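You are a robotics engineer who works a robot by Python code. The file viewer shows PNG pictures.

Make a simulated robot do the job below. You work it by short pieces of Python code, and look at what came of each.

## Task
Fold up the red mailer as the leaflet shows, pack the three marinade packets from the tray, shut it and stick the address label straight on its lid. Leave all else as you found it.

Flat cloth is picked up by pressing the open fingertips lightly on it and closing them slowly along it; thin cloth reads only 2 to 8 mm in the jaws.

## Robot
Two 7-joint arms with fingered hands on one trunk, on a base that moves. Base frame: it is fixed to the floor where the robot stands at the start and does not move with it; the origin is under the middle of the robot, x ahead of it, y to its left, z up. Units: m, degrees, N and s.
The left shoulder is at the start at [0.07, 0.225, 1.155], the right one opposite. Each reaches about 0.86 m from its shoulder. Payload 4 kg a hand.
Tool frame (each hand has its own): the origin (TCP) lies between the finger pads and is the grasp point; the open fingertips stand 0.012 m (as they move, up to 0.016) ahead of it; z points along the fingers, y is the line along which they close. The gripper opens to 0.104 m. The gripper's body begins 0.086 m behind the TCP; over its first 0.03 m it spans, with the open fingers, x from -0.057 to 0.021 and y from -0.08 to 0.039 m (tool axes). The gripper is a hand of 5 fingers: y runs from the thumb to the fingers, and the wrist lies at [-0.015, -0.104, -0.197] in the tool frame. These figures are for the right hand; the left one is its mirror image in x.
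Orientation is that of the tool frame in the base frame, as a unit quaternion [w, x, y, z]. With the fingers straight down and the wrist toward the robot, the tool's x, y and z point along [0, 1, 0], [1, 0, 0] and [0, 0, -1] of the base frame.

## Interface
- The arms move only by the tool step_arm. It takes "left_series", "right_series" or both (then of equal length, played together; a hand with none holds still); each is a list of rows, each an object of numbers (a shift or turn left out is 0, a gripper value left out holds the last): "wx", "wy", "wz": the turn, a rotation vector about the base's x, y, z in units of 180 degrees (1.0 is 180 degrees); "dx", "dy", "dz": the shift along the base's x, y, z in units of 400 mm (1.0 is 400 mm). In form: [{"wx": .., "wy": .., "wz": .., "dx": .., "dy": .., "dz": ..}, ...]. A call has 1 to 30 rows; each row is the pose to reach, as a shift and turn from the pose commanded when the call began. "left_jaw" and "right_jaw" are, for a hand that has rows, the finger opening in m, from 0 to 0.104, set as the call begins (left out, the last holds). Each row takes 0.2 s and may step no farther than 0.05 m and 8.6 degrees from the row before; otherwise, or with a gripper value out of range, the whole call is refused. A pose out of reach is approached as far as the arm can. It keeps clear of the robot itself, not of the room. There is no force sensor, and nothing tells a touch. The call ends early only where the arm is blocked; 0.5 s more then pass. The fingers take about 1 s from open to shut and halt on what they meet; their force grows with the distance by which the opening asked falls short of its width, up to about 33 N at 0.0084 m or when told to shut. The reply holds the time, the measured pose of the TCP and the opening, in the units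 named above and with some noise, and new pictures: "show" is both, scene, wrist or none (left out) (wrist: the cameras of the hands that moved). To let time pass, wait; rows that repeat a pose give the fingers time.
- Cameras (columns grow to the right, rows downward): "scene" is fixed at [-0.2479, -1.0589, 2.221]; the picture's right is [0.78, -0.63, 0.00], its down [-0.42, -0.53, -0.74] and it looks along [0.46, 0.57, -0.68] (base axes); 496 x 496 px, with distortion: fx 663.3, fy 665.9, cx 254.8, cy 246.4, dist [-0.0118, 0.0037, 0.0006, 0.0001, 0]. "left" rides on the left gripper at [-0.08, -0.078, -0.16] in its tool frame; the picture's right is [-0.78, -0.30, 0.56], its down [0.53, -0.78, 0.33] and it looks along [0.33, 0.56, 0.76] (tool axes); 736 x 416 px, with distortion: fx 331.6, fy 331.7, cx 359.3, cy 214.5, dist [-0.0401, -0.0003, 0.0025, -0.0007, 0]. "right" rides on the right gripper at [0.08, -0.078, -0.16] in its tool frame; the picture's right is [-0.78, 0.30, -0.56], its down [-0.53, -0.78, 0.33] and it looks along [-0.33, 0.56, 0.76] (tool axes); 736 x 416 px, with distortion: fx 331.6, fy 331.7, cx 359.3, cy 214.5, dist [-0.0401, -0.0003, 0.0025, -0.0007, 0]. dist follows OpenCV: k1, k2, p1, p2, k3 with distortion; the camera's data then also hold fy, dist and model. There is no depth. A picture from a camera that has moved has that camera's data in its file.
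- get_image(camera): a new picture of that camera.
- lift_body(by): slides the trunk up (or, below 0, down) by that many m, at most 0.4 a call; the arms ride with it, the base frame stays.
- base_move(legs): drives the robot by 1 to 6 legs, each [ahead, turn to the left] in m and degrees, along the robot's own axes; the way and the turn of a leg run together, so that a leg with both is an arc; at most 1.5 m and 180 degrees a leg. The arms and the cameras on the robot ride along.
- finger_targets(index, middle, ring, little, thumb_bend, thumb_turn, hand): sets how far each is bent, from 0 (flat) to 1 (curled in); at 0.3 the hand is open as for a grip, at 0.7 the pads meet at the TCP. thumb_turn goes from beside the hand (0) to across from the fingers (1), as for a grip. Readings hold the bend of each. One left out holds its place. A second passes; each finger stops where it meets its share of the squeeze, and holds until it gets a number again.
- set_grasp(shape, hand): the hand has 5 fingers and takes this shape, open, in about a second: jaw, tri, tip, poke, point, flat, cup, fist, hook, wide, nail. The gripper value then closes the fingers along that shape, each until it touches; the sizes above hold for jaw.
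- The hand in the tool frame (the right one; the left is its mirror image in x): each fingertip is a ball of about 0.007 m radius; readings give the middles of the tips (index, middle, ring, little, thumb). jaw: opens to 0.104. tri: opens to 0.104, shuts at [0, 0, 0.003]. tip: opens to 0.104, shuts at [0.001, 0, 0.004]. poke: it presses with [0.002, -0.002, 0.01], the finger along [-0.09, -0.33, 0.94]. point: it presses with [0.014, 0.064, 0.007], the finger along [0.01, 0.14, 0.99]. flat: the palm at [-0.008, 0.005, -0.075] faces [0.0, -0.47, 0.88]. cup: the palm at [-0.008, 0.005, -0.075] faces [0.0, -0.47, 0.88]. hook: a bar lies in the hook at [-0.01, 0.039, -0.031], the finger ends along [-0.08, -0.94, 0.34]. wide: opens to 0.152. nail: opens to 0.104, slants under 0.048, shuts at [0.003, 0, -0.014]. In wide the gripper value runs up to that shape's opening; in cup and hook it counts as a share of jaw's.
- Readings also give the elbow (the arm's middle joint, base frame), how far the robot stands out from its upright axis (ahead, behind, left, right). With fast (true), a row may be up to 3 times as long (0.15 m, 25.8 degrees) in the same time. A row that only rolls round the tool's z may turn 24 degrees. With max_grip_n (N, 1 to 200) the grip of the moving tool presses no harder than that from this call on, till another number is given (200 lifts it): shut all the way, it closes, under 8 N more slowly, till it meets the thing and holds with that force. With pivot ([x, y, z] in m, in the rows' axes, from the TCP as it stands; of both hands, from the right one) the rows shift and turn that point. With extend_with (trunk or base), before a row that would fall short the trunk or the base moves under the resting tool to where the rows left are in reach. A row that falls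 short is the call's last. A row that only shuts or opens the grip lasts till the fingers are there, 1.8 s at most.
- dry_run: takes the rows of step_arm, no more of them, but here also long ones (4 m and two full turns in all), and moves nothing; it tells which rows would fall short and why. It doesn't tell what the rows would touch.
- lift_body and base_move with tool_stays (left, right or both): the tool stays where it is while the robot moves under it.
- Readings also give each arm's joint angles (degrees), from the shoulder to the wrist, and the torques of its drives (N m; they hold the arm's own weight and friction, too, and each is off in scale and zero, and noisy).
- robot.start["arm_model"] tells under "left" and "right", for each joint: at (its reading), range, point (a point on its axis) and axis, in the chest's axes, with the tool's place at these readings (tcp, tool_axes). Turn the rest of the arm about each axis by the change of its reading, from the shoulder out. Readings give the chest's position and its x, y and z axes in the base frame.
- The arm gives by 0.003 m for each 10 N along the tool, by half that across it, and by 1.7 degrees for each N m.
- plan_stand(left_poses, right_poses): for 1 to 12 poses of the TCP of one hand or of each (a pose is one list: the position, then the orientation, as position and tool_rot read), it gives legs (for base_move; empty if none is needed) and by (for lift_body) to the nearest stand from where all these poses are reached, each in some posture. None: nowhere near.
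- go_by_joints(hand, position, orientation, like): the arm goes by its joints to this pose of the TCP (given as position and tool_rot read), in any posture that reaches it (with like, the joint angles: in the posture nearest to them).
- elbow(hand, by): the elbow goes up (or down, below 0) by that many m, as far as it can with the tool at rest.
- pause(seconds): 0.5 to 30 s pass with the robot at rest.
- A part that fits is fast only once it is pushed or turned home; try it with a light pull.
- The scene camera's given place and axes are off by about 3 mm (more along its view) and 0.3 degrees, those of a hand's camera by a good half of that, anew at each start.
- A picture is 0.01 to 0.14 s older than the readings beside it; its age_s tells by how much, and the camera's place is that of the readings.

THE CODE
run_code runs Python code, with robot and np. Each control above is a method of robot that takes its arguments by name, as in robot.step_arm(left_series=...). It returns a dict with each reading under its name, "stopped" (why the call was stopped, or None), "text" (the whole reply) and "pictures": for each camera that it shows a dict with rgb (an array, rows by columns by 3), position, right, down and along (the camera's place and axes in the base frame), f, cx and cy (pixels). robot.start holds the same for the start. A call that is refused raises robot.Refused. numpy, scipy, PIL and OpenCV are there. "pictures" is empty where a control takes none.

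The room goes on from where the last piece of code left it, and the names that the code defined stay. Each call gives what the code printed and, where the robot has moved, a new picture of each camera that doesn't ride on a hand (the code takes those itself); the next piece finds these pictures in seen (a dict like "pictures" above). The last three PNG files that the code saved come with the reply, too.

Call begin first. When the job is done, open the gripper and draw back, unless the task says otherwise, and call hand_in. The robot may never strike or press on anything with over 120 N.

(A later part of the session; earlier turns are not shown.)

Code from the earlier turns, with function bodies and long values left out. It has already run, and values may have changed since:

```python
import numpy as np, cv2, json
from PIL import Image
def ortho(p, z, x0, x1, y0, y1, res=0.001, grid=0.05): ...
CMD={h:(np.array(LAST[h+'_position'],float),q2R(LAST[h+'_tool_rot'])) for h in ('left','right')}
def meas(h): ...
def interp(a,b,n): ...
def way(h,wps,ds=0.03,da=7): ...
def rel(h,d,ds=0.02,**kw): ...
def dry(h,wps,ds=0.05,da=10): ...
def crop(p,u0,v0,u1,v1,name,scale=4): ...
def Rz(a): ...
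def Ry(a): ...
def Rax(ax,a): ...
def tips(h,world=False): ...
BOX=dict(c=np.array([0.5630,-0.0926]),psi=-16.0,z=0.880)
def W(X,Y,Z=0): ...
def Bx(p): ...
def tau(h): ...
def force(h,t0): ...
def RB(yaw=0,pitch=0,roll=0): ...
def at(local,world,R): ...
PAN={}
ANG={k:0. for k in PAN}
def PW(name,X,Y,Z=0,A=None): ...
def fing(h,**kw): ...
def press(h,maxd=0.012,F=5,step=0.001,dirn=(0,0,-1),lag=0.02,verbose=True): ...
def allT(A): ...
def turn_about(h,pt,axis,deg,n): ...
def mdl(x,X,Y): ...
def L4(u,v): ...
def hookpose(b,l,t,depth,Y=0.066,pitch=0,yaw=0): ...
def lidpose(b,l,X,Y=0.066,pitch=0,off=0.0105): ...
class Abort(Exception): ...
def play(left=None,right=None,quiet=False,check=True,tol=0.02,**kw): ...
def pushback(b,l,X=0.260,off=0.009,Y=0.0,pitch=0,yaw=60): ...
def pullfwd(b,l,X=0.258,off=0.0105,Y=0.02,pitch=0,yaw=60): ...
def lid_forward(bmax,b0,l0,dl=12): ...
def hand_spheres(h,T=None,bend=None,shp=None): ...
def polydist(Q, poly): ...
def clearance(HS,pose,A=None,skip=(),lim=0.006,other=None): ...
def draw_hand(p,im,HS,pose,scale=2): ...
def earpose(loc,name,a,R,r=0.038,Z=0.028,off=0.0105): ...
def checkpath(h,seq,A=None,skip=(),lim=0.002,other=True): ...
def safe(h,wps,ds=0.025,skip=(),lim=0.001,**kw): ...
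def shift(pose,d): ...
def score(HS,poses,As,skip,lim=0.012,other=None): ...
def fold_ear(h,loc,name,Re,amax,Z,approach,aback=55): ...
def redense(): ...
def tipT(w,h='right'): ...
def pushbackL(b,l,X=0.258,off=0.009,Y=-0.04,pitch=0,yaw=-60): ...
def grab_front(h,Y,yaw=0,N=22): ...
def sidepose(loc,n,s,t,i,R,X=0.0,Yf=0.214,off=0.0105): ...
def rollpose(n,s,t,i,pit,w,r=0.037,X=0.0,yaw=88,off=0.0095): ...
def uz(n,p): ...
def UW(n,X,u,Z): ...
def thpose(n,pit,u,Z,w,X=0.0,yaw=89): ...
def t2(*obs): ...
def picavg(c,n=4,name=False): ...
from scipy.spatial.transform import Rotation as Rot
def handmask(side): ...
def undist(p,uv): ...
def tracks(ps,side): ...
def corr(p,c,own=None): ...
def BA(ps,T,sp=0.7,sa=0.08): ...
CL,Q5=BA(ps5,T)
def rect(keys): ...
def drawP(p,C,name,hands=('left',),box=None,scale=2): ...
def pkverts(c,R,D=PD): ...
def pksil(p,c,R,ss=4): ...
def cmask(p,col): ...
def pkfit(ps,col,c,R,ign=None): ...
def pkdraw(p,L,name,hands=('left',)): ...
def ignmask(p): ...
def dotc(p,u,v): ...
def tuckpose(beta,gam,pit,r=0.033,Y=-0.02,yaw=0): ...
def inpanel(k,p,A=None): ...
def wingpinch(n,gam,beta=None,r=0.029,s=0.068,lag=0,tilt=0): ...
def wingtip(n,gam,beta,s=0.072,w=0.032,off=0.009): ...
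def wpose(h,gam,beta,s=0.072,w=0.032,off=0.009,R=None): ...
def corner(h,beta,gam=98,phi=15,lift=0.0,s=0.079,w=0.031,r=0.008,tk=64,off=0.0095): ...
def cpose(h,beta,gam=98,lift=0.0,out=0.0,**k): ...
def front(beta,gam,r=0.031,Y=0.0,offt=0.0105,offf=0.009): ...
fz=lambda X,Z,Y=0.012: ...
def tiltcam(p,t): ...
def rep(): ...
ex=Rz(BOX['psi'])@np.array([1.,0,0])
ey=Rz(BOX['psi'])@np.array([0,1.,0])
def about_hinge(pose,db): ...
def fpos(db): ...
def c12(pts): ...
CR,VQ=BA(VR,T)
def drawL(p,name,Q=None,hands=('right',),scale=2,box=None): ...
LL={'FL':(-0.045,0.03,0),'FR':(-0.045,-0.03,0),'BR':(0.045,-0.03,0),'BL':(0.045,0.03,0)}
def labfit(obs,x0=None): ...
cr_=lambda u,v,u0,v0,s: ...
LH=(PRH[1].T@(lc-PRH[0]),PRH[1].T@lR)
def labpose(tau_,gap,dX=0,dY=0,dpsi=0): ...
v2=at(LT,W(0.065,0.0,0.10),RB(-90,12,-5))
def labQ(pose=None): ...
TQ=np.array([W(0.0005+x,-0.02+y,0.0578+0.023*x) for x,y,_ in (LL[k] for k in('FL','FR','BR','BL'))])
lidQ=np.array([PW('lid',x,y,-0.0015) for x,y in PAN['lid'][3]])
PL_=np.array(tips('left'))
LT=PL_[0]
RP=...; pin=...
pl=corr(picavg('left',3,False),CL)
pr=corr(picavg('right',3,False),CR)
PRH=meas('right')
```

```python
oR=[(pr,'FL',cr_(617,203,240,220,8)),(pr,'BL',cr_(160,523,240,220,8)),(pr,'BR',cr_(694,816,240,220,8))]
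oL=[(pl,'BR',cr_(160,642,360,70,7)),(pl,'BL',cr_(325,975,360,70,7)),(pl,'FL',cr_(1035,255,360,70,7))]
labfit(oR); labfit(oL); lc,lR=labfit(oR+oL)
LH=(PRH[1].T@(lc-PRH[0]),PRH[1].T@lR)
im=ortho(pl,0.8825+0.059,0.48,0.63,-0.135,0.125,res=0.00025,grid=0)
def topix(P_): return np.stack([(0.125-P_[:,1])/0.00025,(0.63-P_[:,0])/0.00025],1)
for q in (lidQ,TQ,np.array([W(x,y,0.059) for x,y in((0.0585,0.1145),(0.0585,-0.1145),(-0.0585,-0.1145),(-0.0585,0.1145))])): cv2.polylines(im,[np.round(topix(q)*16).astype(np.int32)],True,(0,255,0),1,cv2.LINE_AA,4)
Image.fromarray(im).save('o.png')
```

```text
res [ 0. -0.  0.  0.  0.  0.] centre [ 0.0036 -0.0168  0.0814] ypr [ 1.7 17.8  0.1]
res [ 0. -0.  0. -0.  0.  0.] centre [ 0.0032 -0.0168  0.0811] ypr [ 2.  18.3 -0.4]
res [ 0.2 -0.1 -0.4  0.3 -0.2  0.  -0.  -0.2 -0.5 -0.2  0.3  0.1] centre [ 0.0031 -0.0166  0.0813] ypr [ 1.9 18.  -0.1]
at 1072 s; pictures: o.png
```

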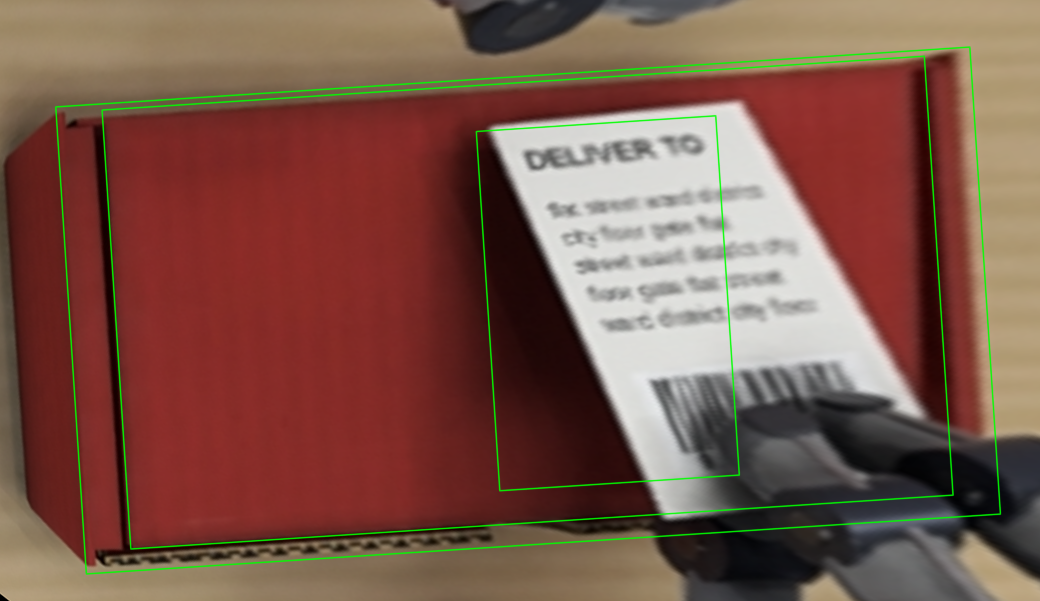

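```python
def servo(h,tg,n=4,tol=0.0008,gain=0.8):
    for i in range(n):
        m=meas(h); e=tg[0]-m[0]; er=Rot.from_matrix(tg[1]@m[1].T).as_rotvec()
        if np.abs(e).max()<tol and np.degrees(np.linalg.norm(er))<0.35: break
        new=(CMD[h][0]+gain*e,Rot.from_rotvec(gain*er).as_matrix()@CMD[h][1])
        play(**{h:way(h,[new],0.003,1)},quiet=True)
    m=meas(h); print(h,'servo err',np.round((m[0]-tg[0])*1000,1),'rot',np.round(np.degrees(Rot.from_matrix(m[1]@tg[1].T).as_rotvec()),2),'iters',i)
tg=labpose(18,0.004,dY=0.0005)
servo('right',tg,n=5)
print(np.round([Bx(q) for q in labQ()],4))
pl=corr(picavg('left',3,False),CL); pr=corr(picavg('right',3,False),CR); PRH=meas('right')
drawL(pl,'l.png',Q=[labQ(),TQ],hands=(),scale=7,box=(360,70,540,230)); drawL(pr,'r.png',Q=[labQ()],hands=(),scale=8,box=(240,220,400,340))
```

```text
right servo err [ 0.  -0.3 -0.1] rot [-0.06 -0.17  0.27] iters 2
[[-0.0402  0.0102  0.0909]
 [-0.04   -0.0498  0.0909]
 [ 0.0457 -0.0495  0.0634]
 [ 0.0454  0.0105  0.0633]]
at 1073 s; pictures: scene, l.png, r.png
```

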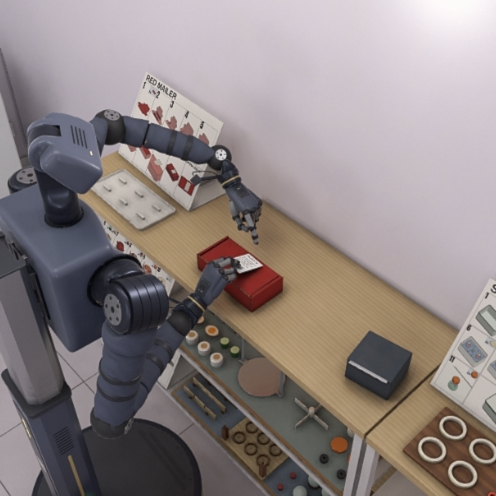

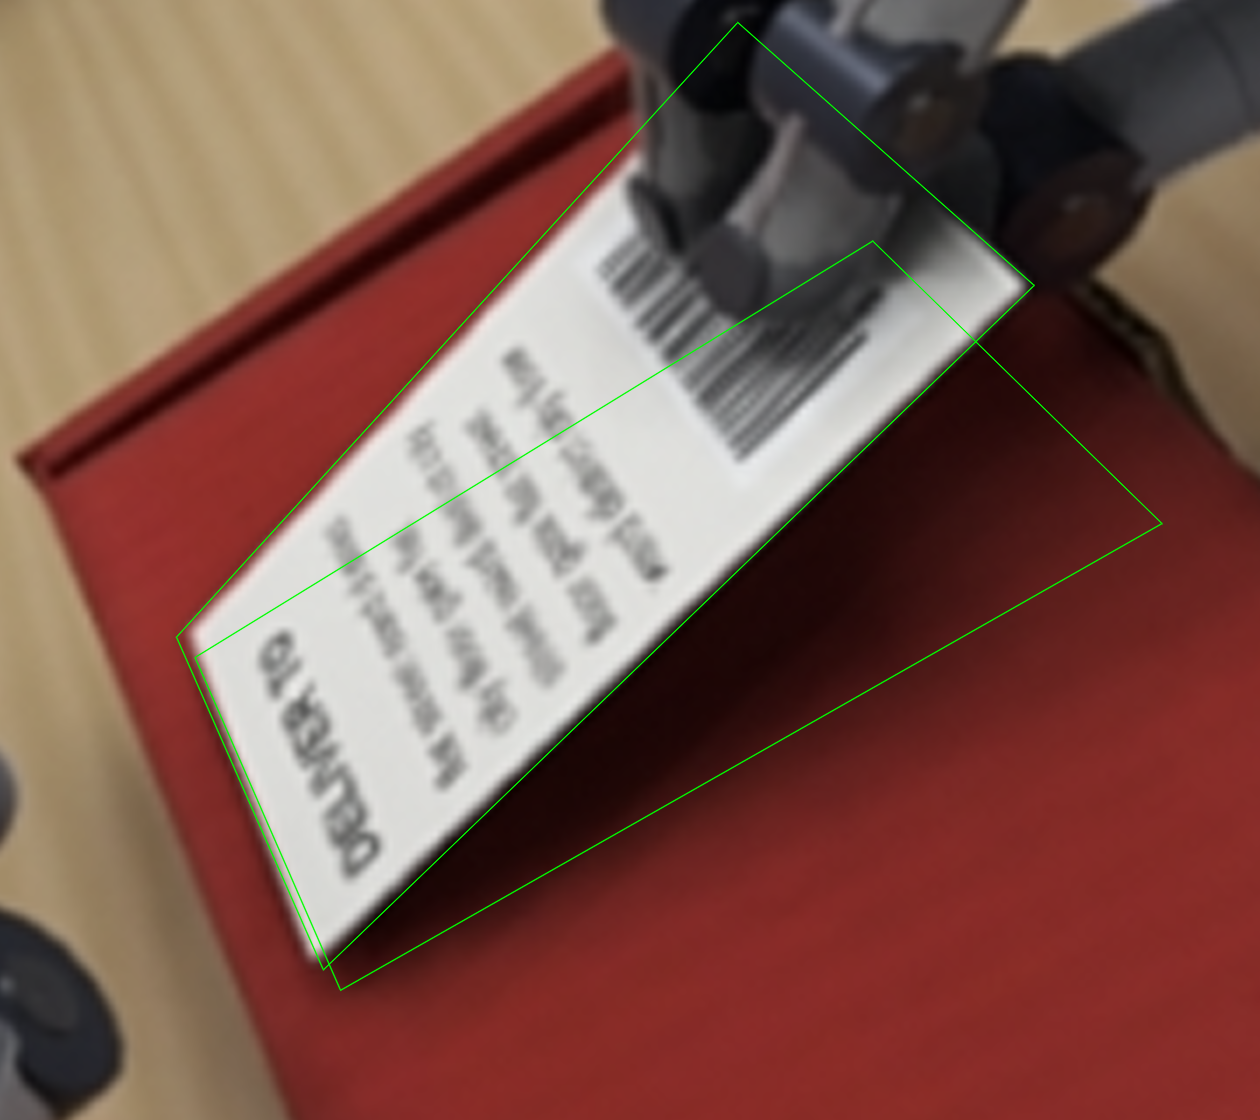

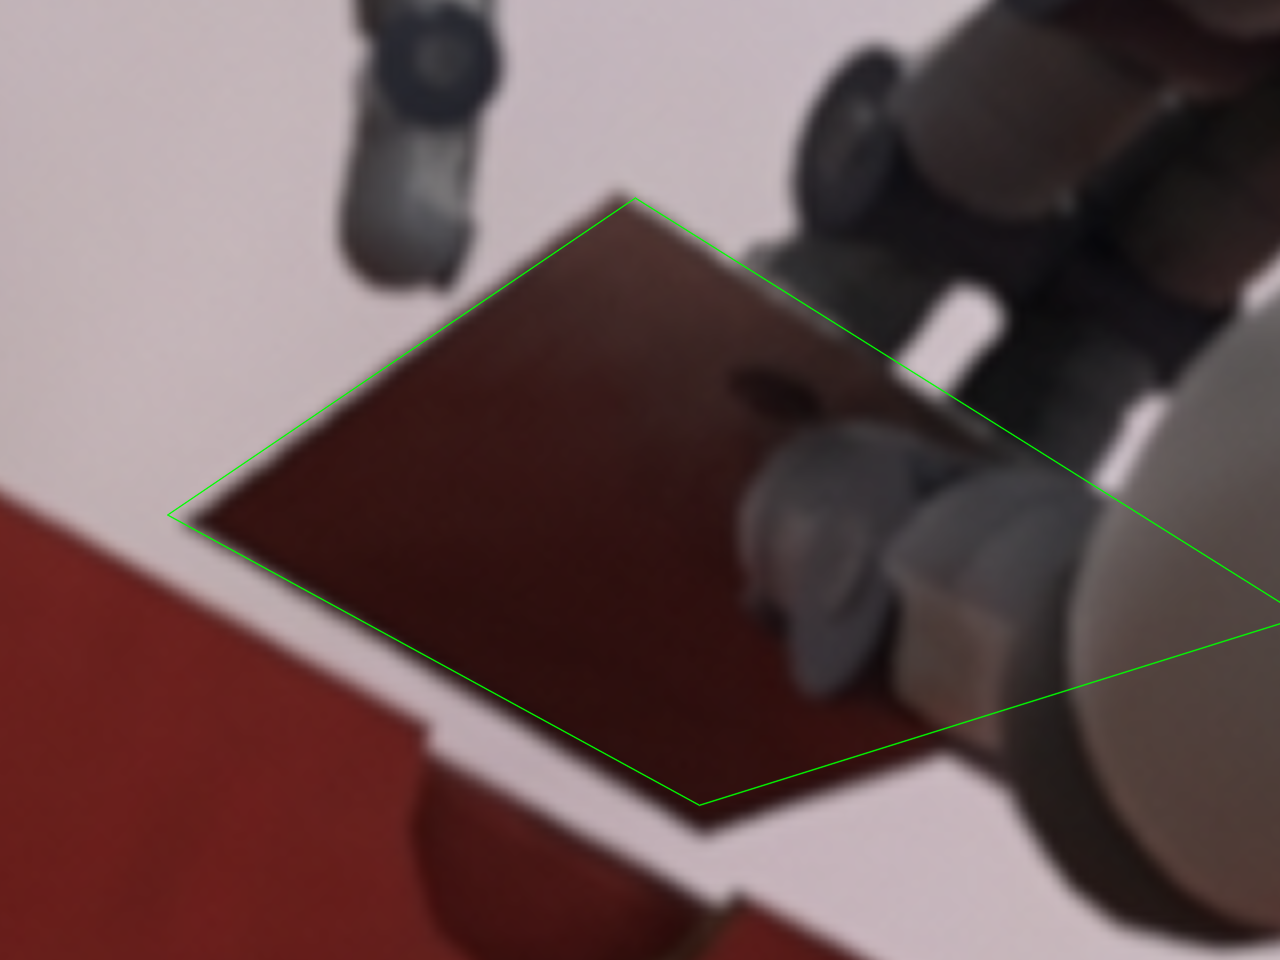

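```python
oR=[(pr,'FL',cr_(620,188,240,220,8)),(pr,'BL',cr_(183,518,240,220,8)),(pr,'BR',cr_(706,836,240,220,8))]
oL=[(pl,'BR',cr_(187,634,360,70,7)),(pl,'BL',cr_(315,966,360,70,7)),(pl,'FL',cr_(1030,283,360,70,7))]
labfit(oR); labfit(oL); lc,lR=labfit(oR+oL)
print(np.round([Bx(lc+lR@np.array(LL[k])) for k in('FL','FR','BR','BL')],4))
print(np.round(tips('right'),4)[[0,1,4]])
```

```text
res [ 0. -0.  0. -0.  0. -0.] centre [ 0.0026 -0.02    0.0761] ypr [-1.4 17.7  2.7]
res [ 0.  0.  0. -0. -0. -0.] centre [ 0.0025 -0.0189  0.0777] ypr [-0.9 18.4  1.5]
res [ 0.8 -0.1 -0.4  0.2 -0.  -0.6  0.7  0.  -0.2 -0.5 -0.1  0.9] centre [ 0.0023 -0.0199  0.0764] ypr [-1.1 18.   2.1]
[[-0.0396  0.0108  0.0913]
 [-0.0414 -0.0491  0.0892]
 [ 0.0442 -0.0507  0.0614]
 [ 0.046   0.0092  0.0635]]
[[ 0.0085  0.0067  0.003 ]
 [-0.0103  0.005   0.0029]
 [ 0.     -0.0066  0.0017]]
at 1073 s; pictures: none, as the robot has not moved
```

```python
LH=(PRH[1].T@(lc-PRH[0]),PRH[1].T@lR)
m=meas('right'); cur=(CMD['right'][0],CMD['right'][1])
play(right=[(cur[0]+[0,0,-d]+0.0005*ey,cur[1]) for d in (0.001,0.002,0.003,0.0042)])
print(np.round([Bx(q) for q in labQ()],4))
pl=corr(picavg('left',3,False),CL); pr=corr(picavg('right',3,False),CR); PRH=meas('right')
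drawL(pl,'l.png',Q=[TQ],hands=(),scale=7,box=(360,70,540,230)); drawL(pr,'r.png',Q=[],hands=(),scale=8,box=(240,220,400,340))
```

```text
right p [ 0.5217 -0.0271  0.9672] err [0.2351 3.1771 0.4612] ang 0.4 w 0.0 q [-19.9, -0.7, -29.5, 106.3, 31.1, 32.5, -46.6]
[[-0.0392  0.0121  0.0877]
 [-0.041  -0.0478  0.0855]
 [ 0.0446 -0.0494  0.0578]
 [ 0.0465  0.0105  0.06  ]]
at 1074 s; pictures: scene, l.png, r.png
```

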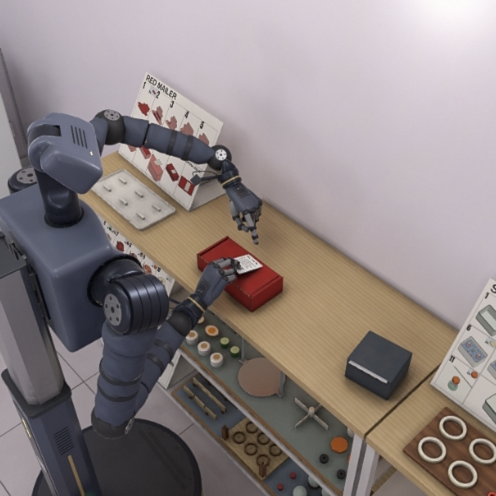

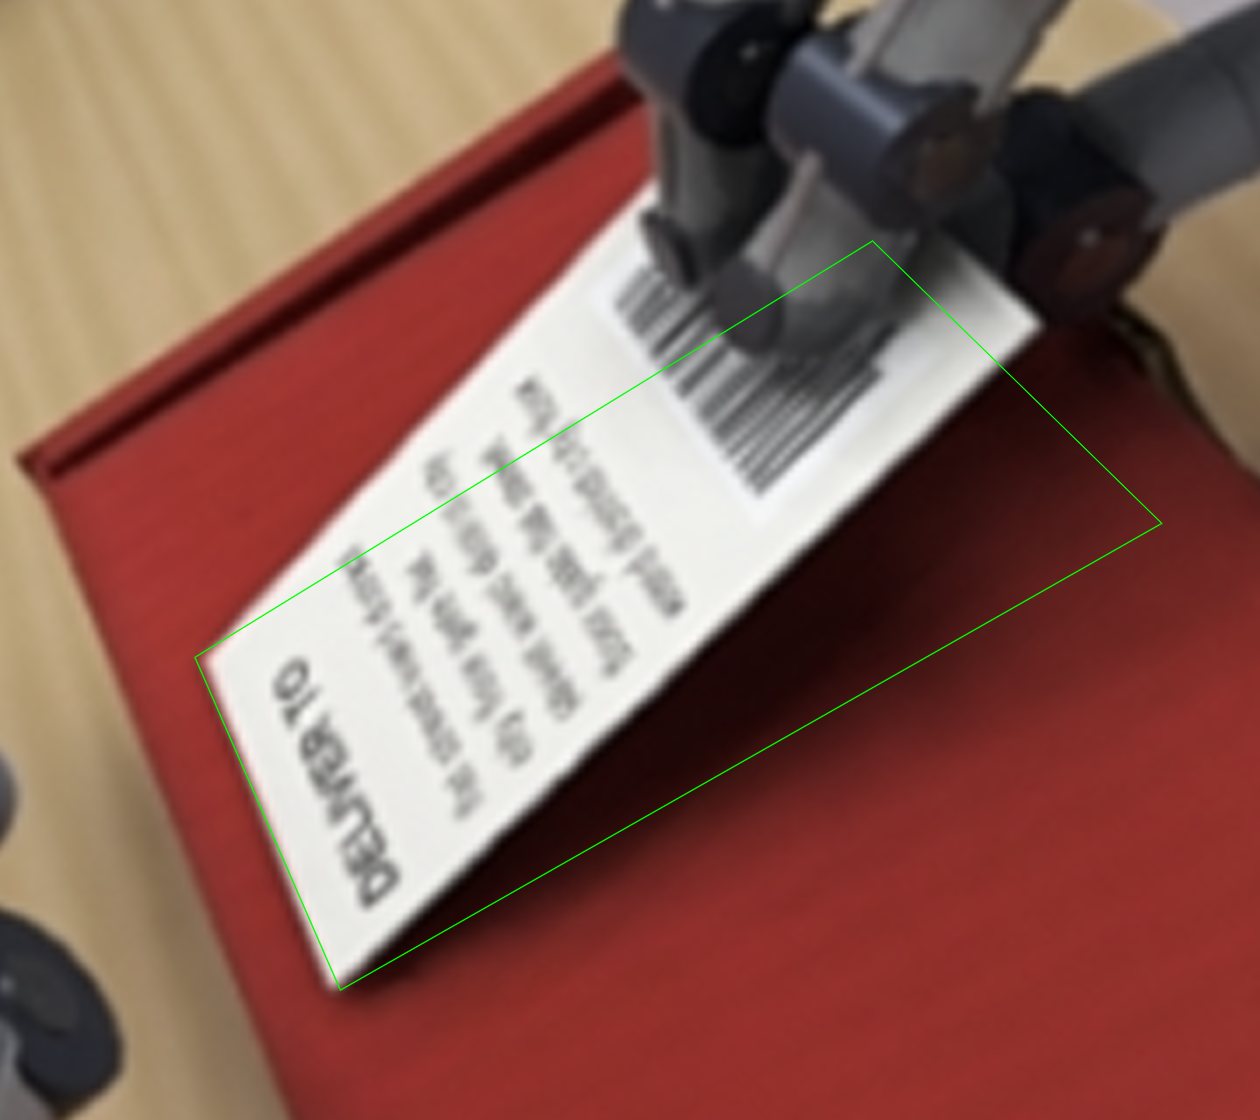

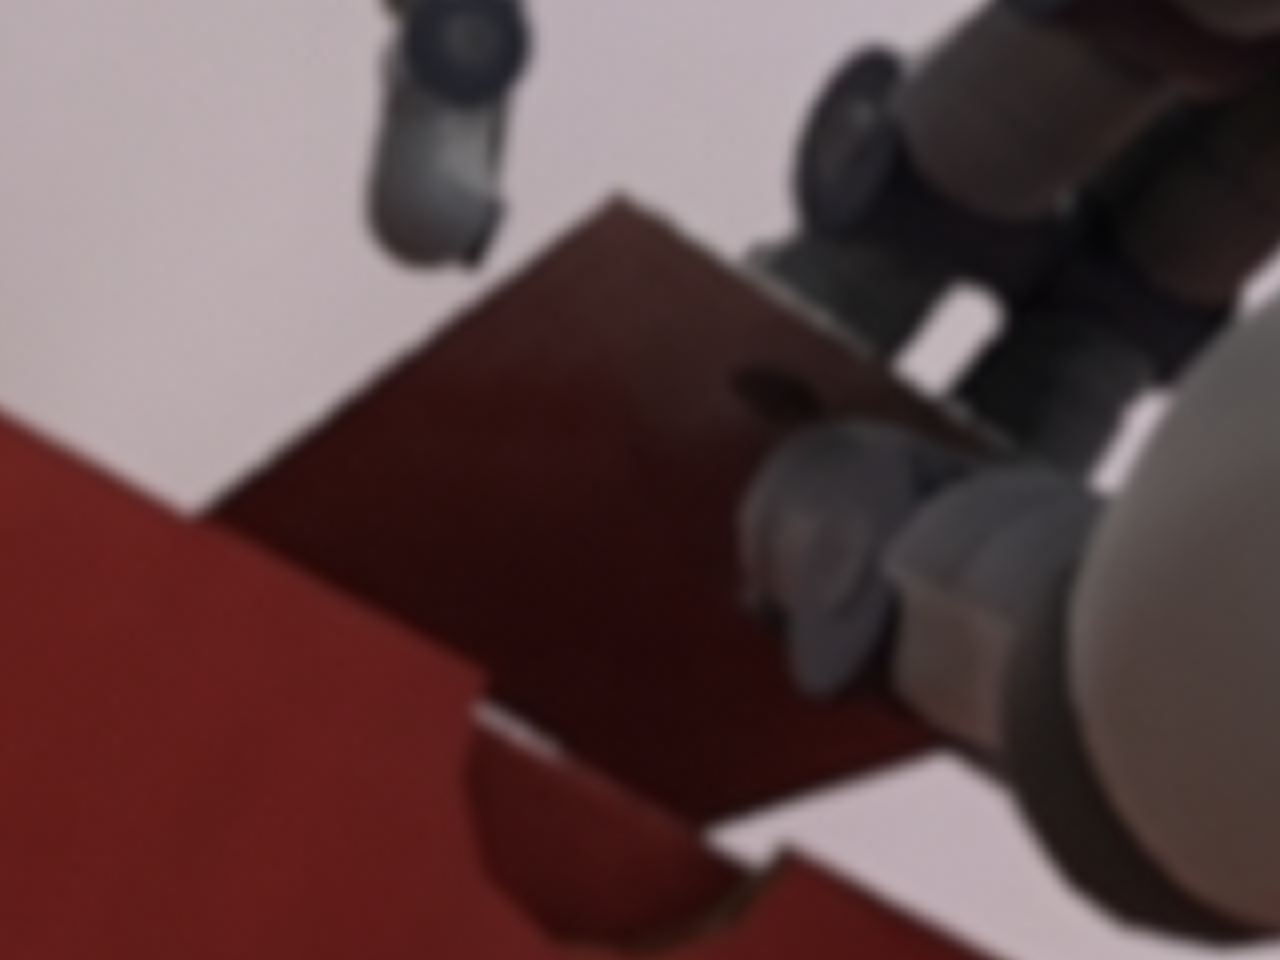

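```python
Q=labQ(); piv=Q[2]; axl=(Q[2]-Q[1])/0.09
Rr=Rz(0.9)@Rax(axl,-2.0); cur=CMD['right']
new=(piv+Rr@(cur[0]-piv)+[0,0,-0.0004],Rr@cur[1])
play(right=interp(cur,new,3))
print(np.round([Bx(q) for q in labQ()],4))
pl=corr(picavg('left',3,False),CL); pr=corr(picavg('right',3,False),CR); PRH=meas('right')
drawL(pl,'l.png',Q=[TQ],hands=(),scale=7,box=(360,70,540,230)); drawL(pr,'r.png',Q=[],hands=(),scale=8,box=(240,220,400,340))
RP=RB(-90,20,-8)
play(left=way('left',[at(LT,W(0.041,-0.019,0.085),RP)],0.01))
pl2=corr(picavg('left',2,False),CL); drawL(pl2,'l2.png',Q=[TQ,lidQ],hands=('left',))
```

```text
right p [ 0.5217 -0.03    0.9668] err [0.8747 1.5059 1.3476] ang 0.4 w 0.0 q [-19.7, 0.8, -29.3, 107.1, 30.8, 31.0, -46.6]
[[-0.0401  0.0091  0.0862]
 [-0.0405 -0.0509  0.0861]
 [ 0.0451 -0.0514  0.0583]
 [ 0.0455  0.0086  0.0584]]
left p [0.6062 0.0362 0.9435] err [ 1.9531  0.2322 -0.5222] ang 0.3 w 0.0298 q [80.1, 32.9, -103.6, 75.1, -29.6, 45.6, 101.3]
at 1076 s; pictures: scene, l.png, r.png, l2.png
```

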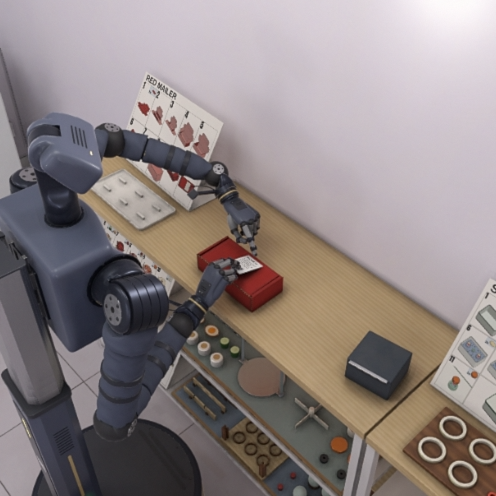

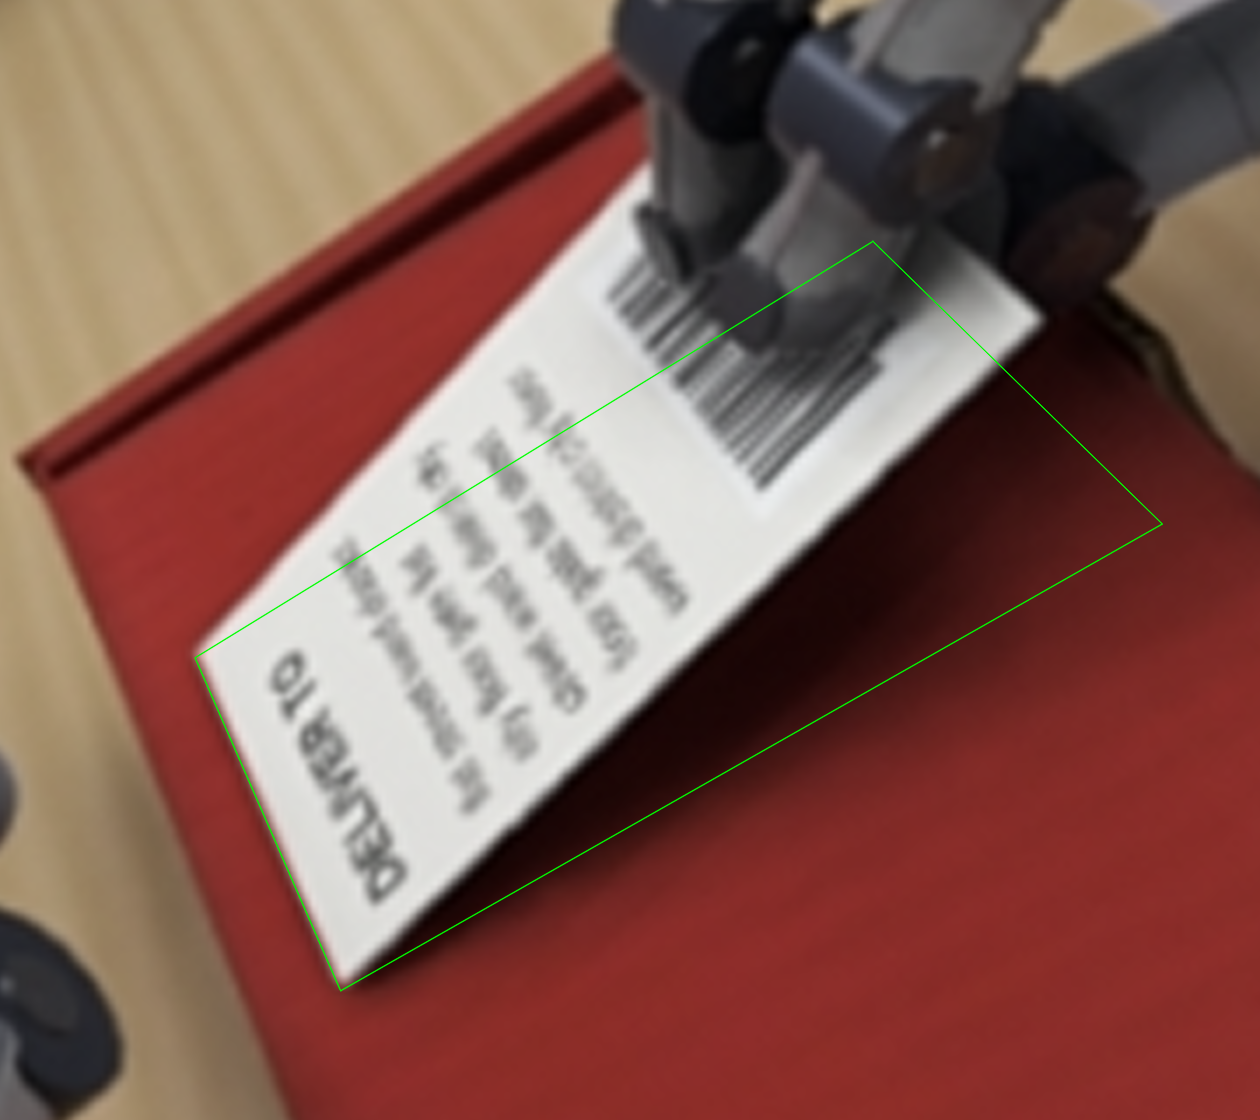

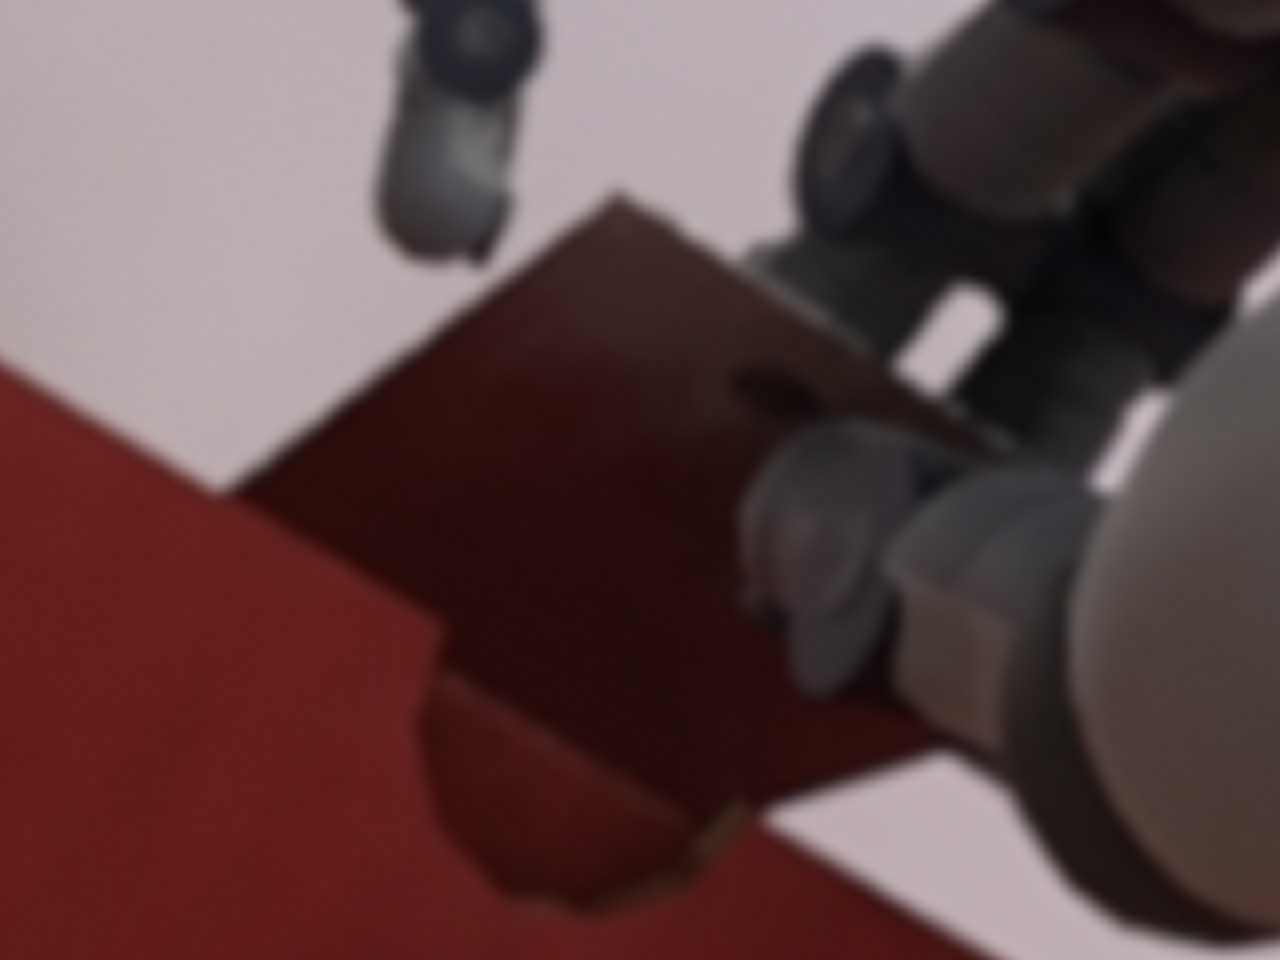

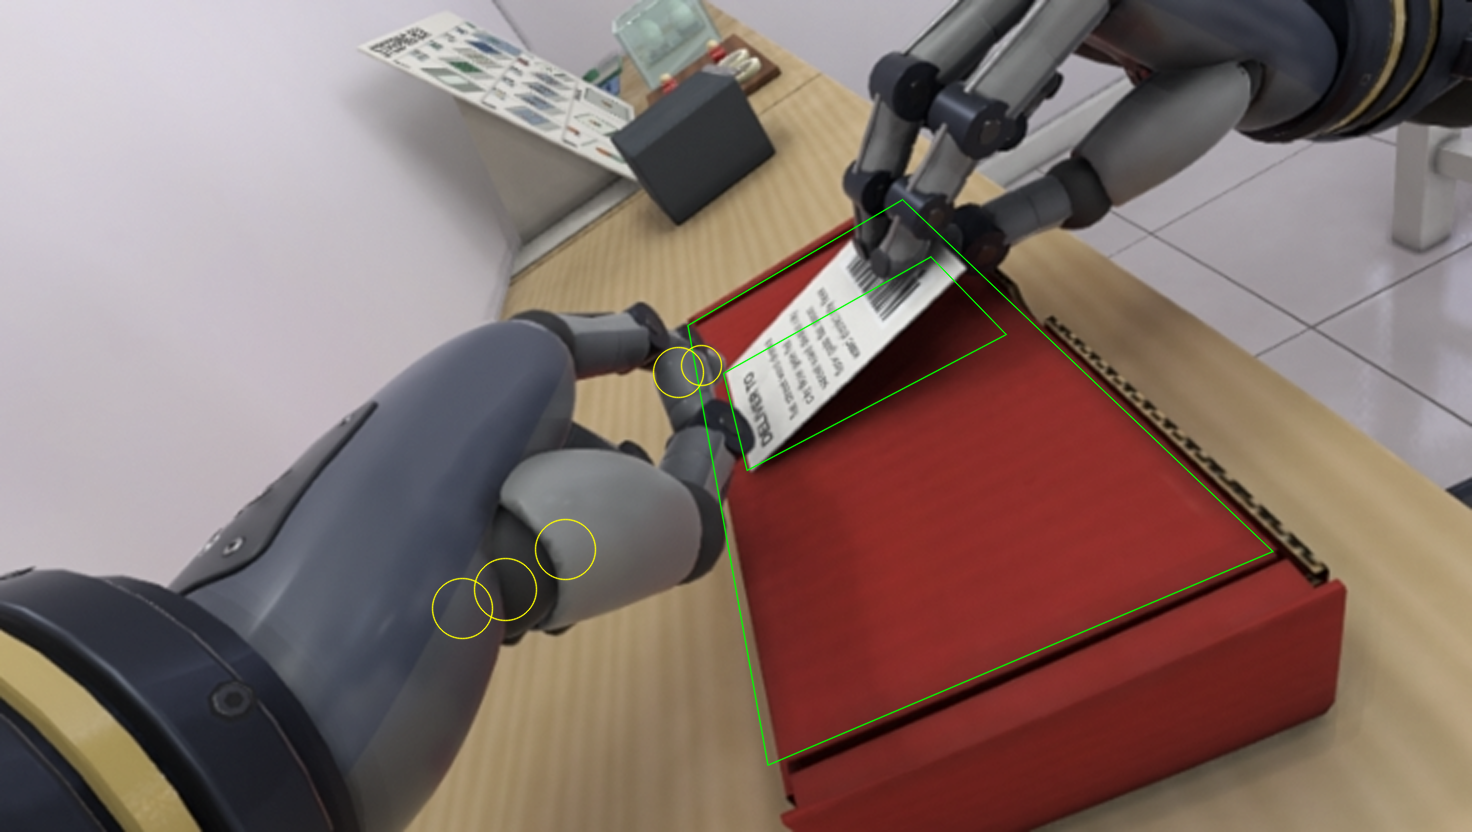

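```python
h='left'
tgp=at(LT,W(0.040,-0.020,0.0745),RP)
play(left=way(h,[(tgp[0]-0.001*ex,tgp[1])],0.003)); servo(h,tgp,n=3,tol=0.001)
print(np.round(Bx(tips(h,True)[0]),4))
press(h,maxd=0.007,F=2.5,lag=0.0025)
print(np.round(Bx(meas(h)[0]+meas(h)[1]@LT),4))
pl=corr(picavg('left',2,False),CL); drawL(pl,'l.png',Q=[TQ],hands=(),scale=6,box=(320,90,540,260))
pr=corr(picavg('right',2,False),CR); drawL(pr,'r.png',Q=[],hands=(),scale=6,box=(230,200,410,340))
crop(picavg('scene',3,False),190,215,290,315,'s.png',8)
```

```text
left p [0.6022 0.0342 0.9331] err [-0.1166 -0.6398 -0.4222] ang 0.3 w 0.0298 q [78.8, 32.6, -103.7, 75.0, -29.8, 44.8, 100.5]
left servo err [ 0.8 -1.4  0.9] rot [0.41 0.18 0.29] iters 2
[ 0.041  -0.0217  0.075 ]
press left [(-0.2, 0.4), (0.3, -0.1), (-0.2, 1.7), (-0.5, 0.1), (-0.9, 1.1), (-0.5, 1.8)] tipsZ [0.0688 0.0948 0.0965 0.0977 0.0933]
[ 0.0402 -0.0196  0.0688]
at 1083 s; pictures: scene, l.png, r.png, s.png
```

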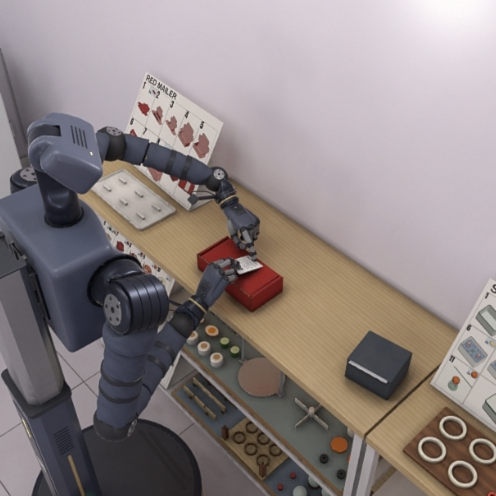

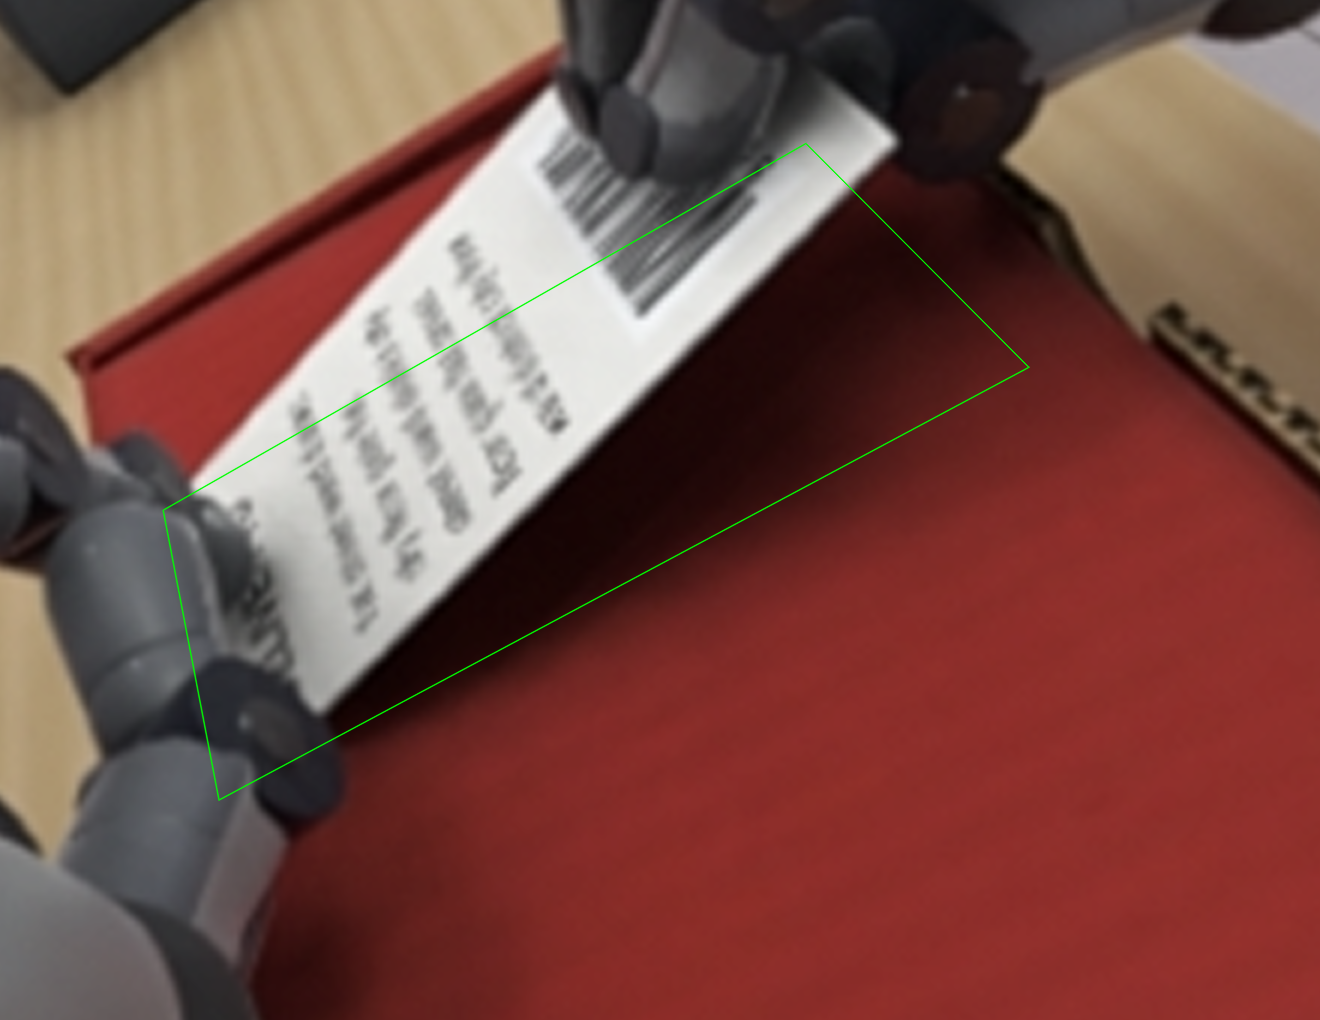

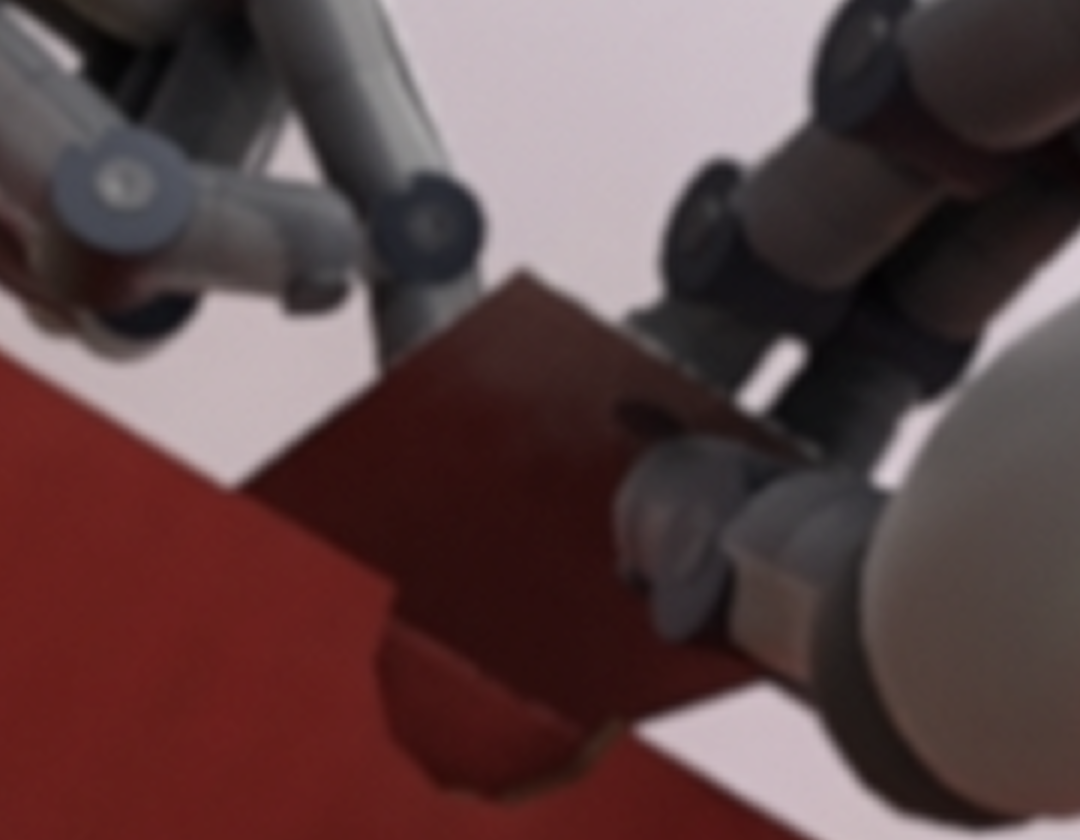

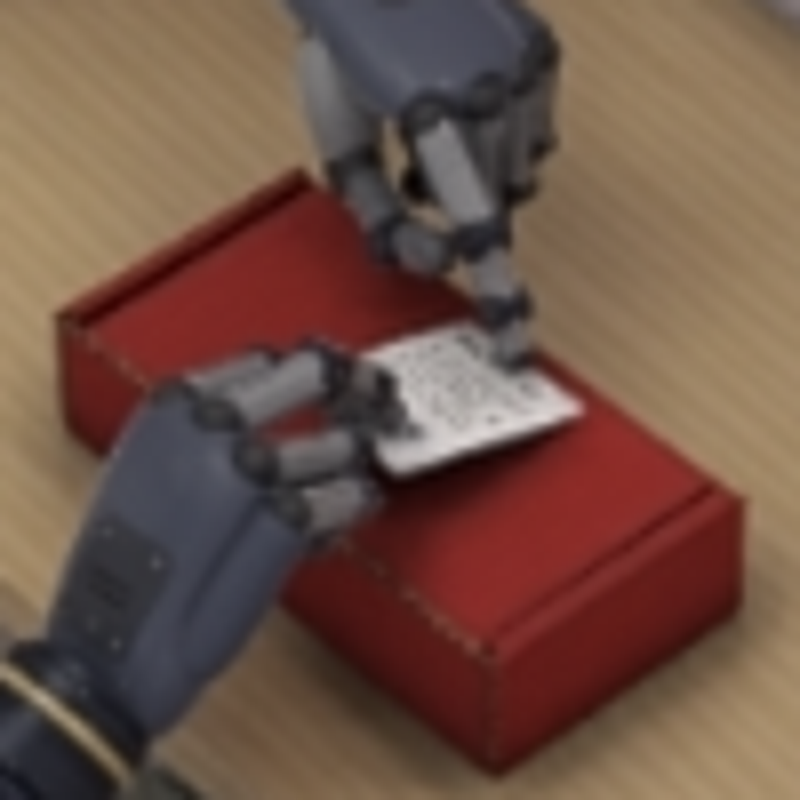

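```python
h='left'; t0=tau(h); z0=meas(h)[0][2]
for i in range(5):
    rel(h,[0,0,-0.001],quiet=True); f=force(h,t0)
    print(np.round(f,1),np.round(Bx(meas(h)[0]+meas(h)[1]@LT),4),np.round((meas(h)[0]-CMD[h][0])*1000,1),np.round(tips(h)[0],4))
    if f[2]>2.5: break
pl=corr(picavg('left',2,False),CL); drawL(pl,'l.png',Q=[TQ],hands=(),scale=6,box=(320,90,540,260))
pr=corr(picavg('right',2,False),CR); drawL(pr,'r.png',Q=[],hands=(),scale=6,box=(230,200,410,340))
```

```text
[ 0.  -0.8  0. ] [ 0.0401 -0.0208  0.0657] [ 0.2 -1.4 -0.5] [-0.0136  0.0629 -0.0002]
[ 0.5 -1.1  0.9] [ 0.0403 -0.0203  0.0662] [ 0.4 -0.8  1. ] [-0.0136  0.0629 -0.0002]
[-0.8  0.4  2. ] [ 0.0402 -0.0201  0.0643] [ 0.2 -0.6  0.1] [-0.014   0.063  -0.0015]
[ 0.1 -0.1  1.9] [ 0.0396 -0.0212  0.0651] [-0.4 -1.8  1.9] [-0.014   0.0636 -0.0004]
[ 0.5 -0.5  2.7] [ 0.0403 -0.0209  0.0642] [ 0.3 -1.6  1.5] [-0.014   0.0651 -0.0006]
at 1085 s; pictures: scene, l.png, r.png
```

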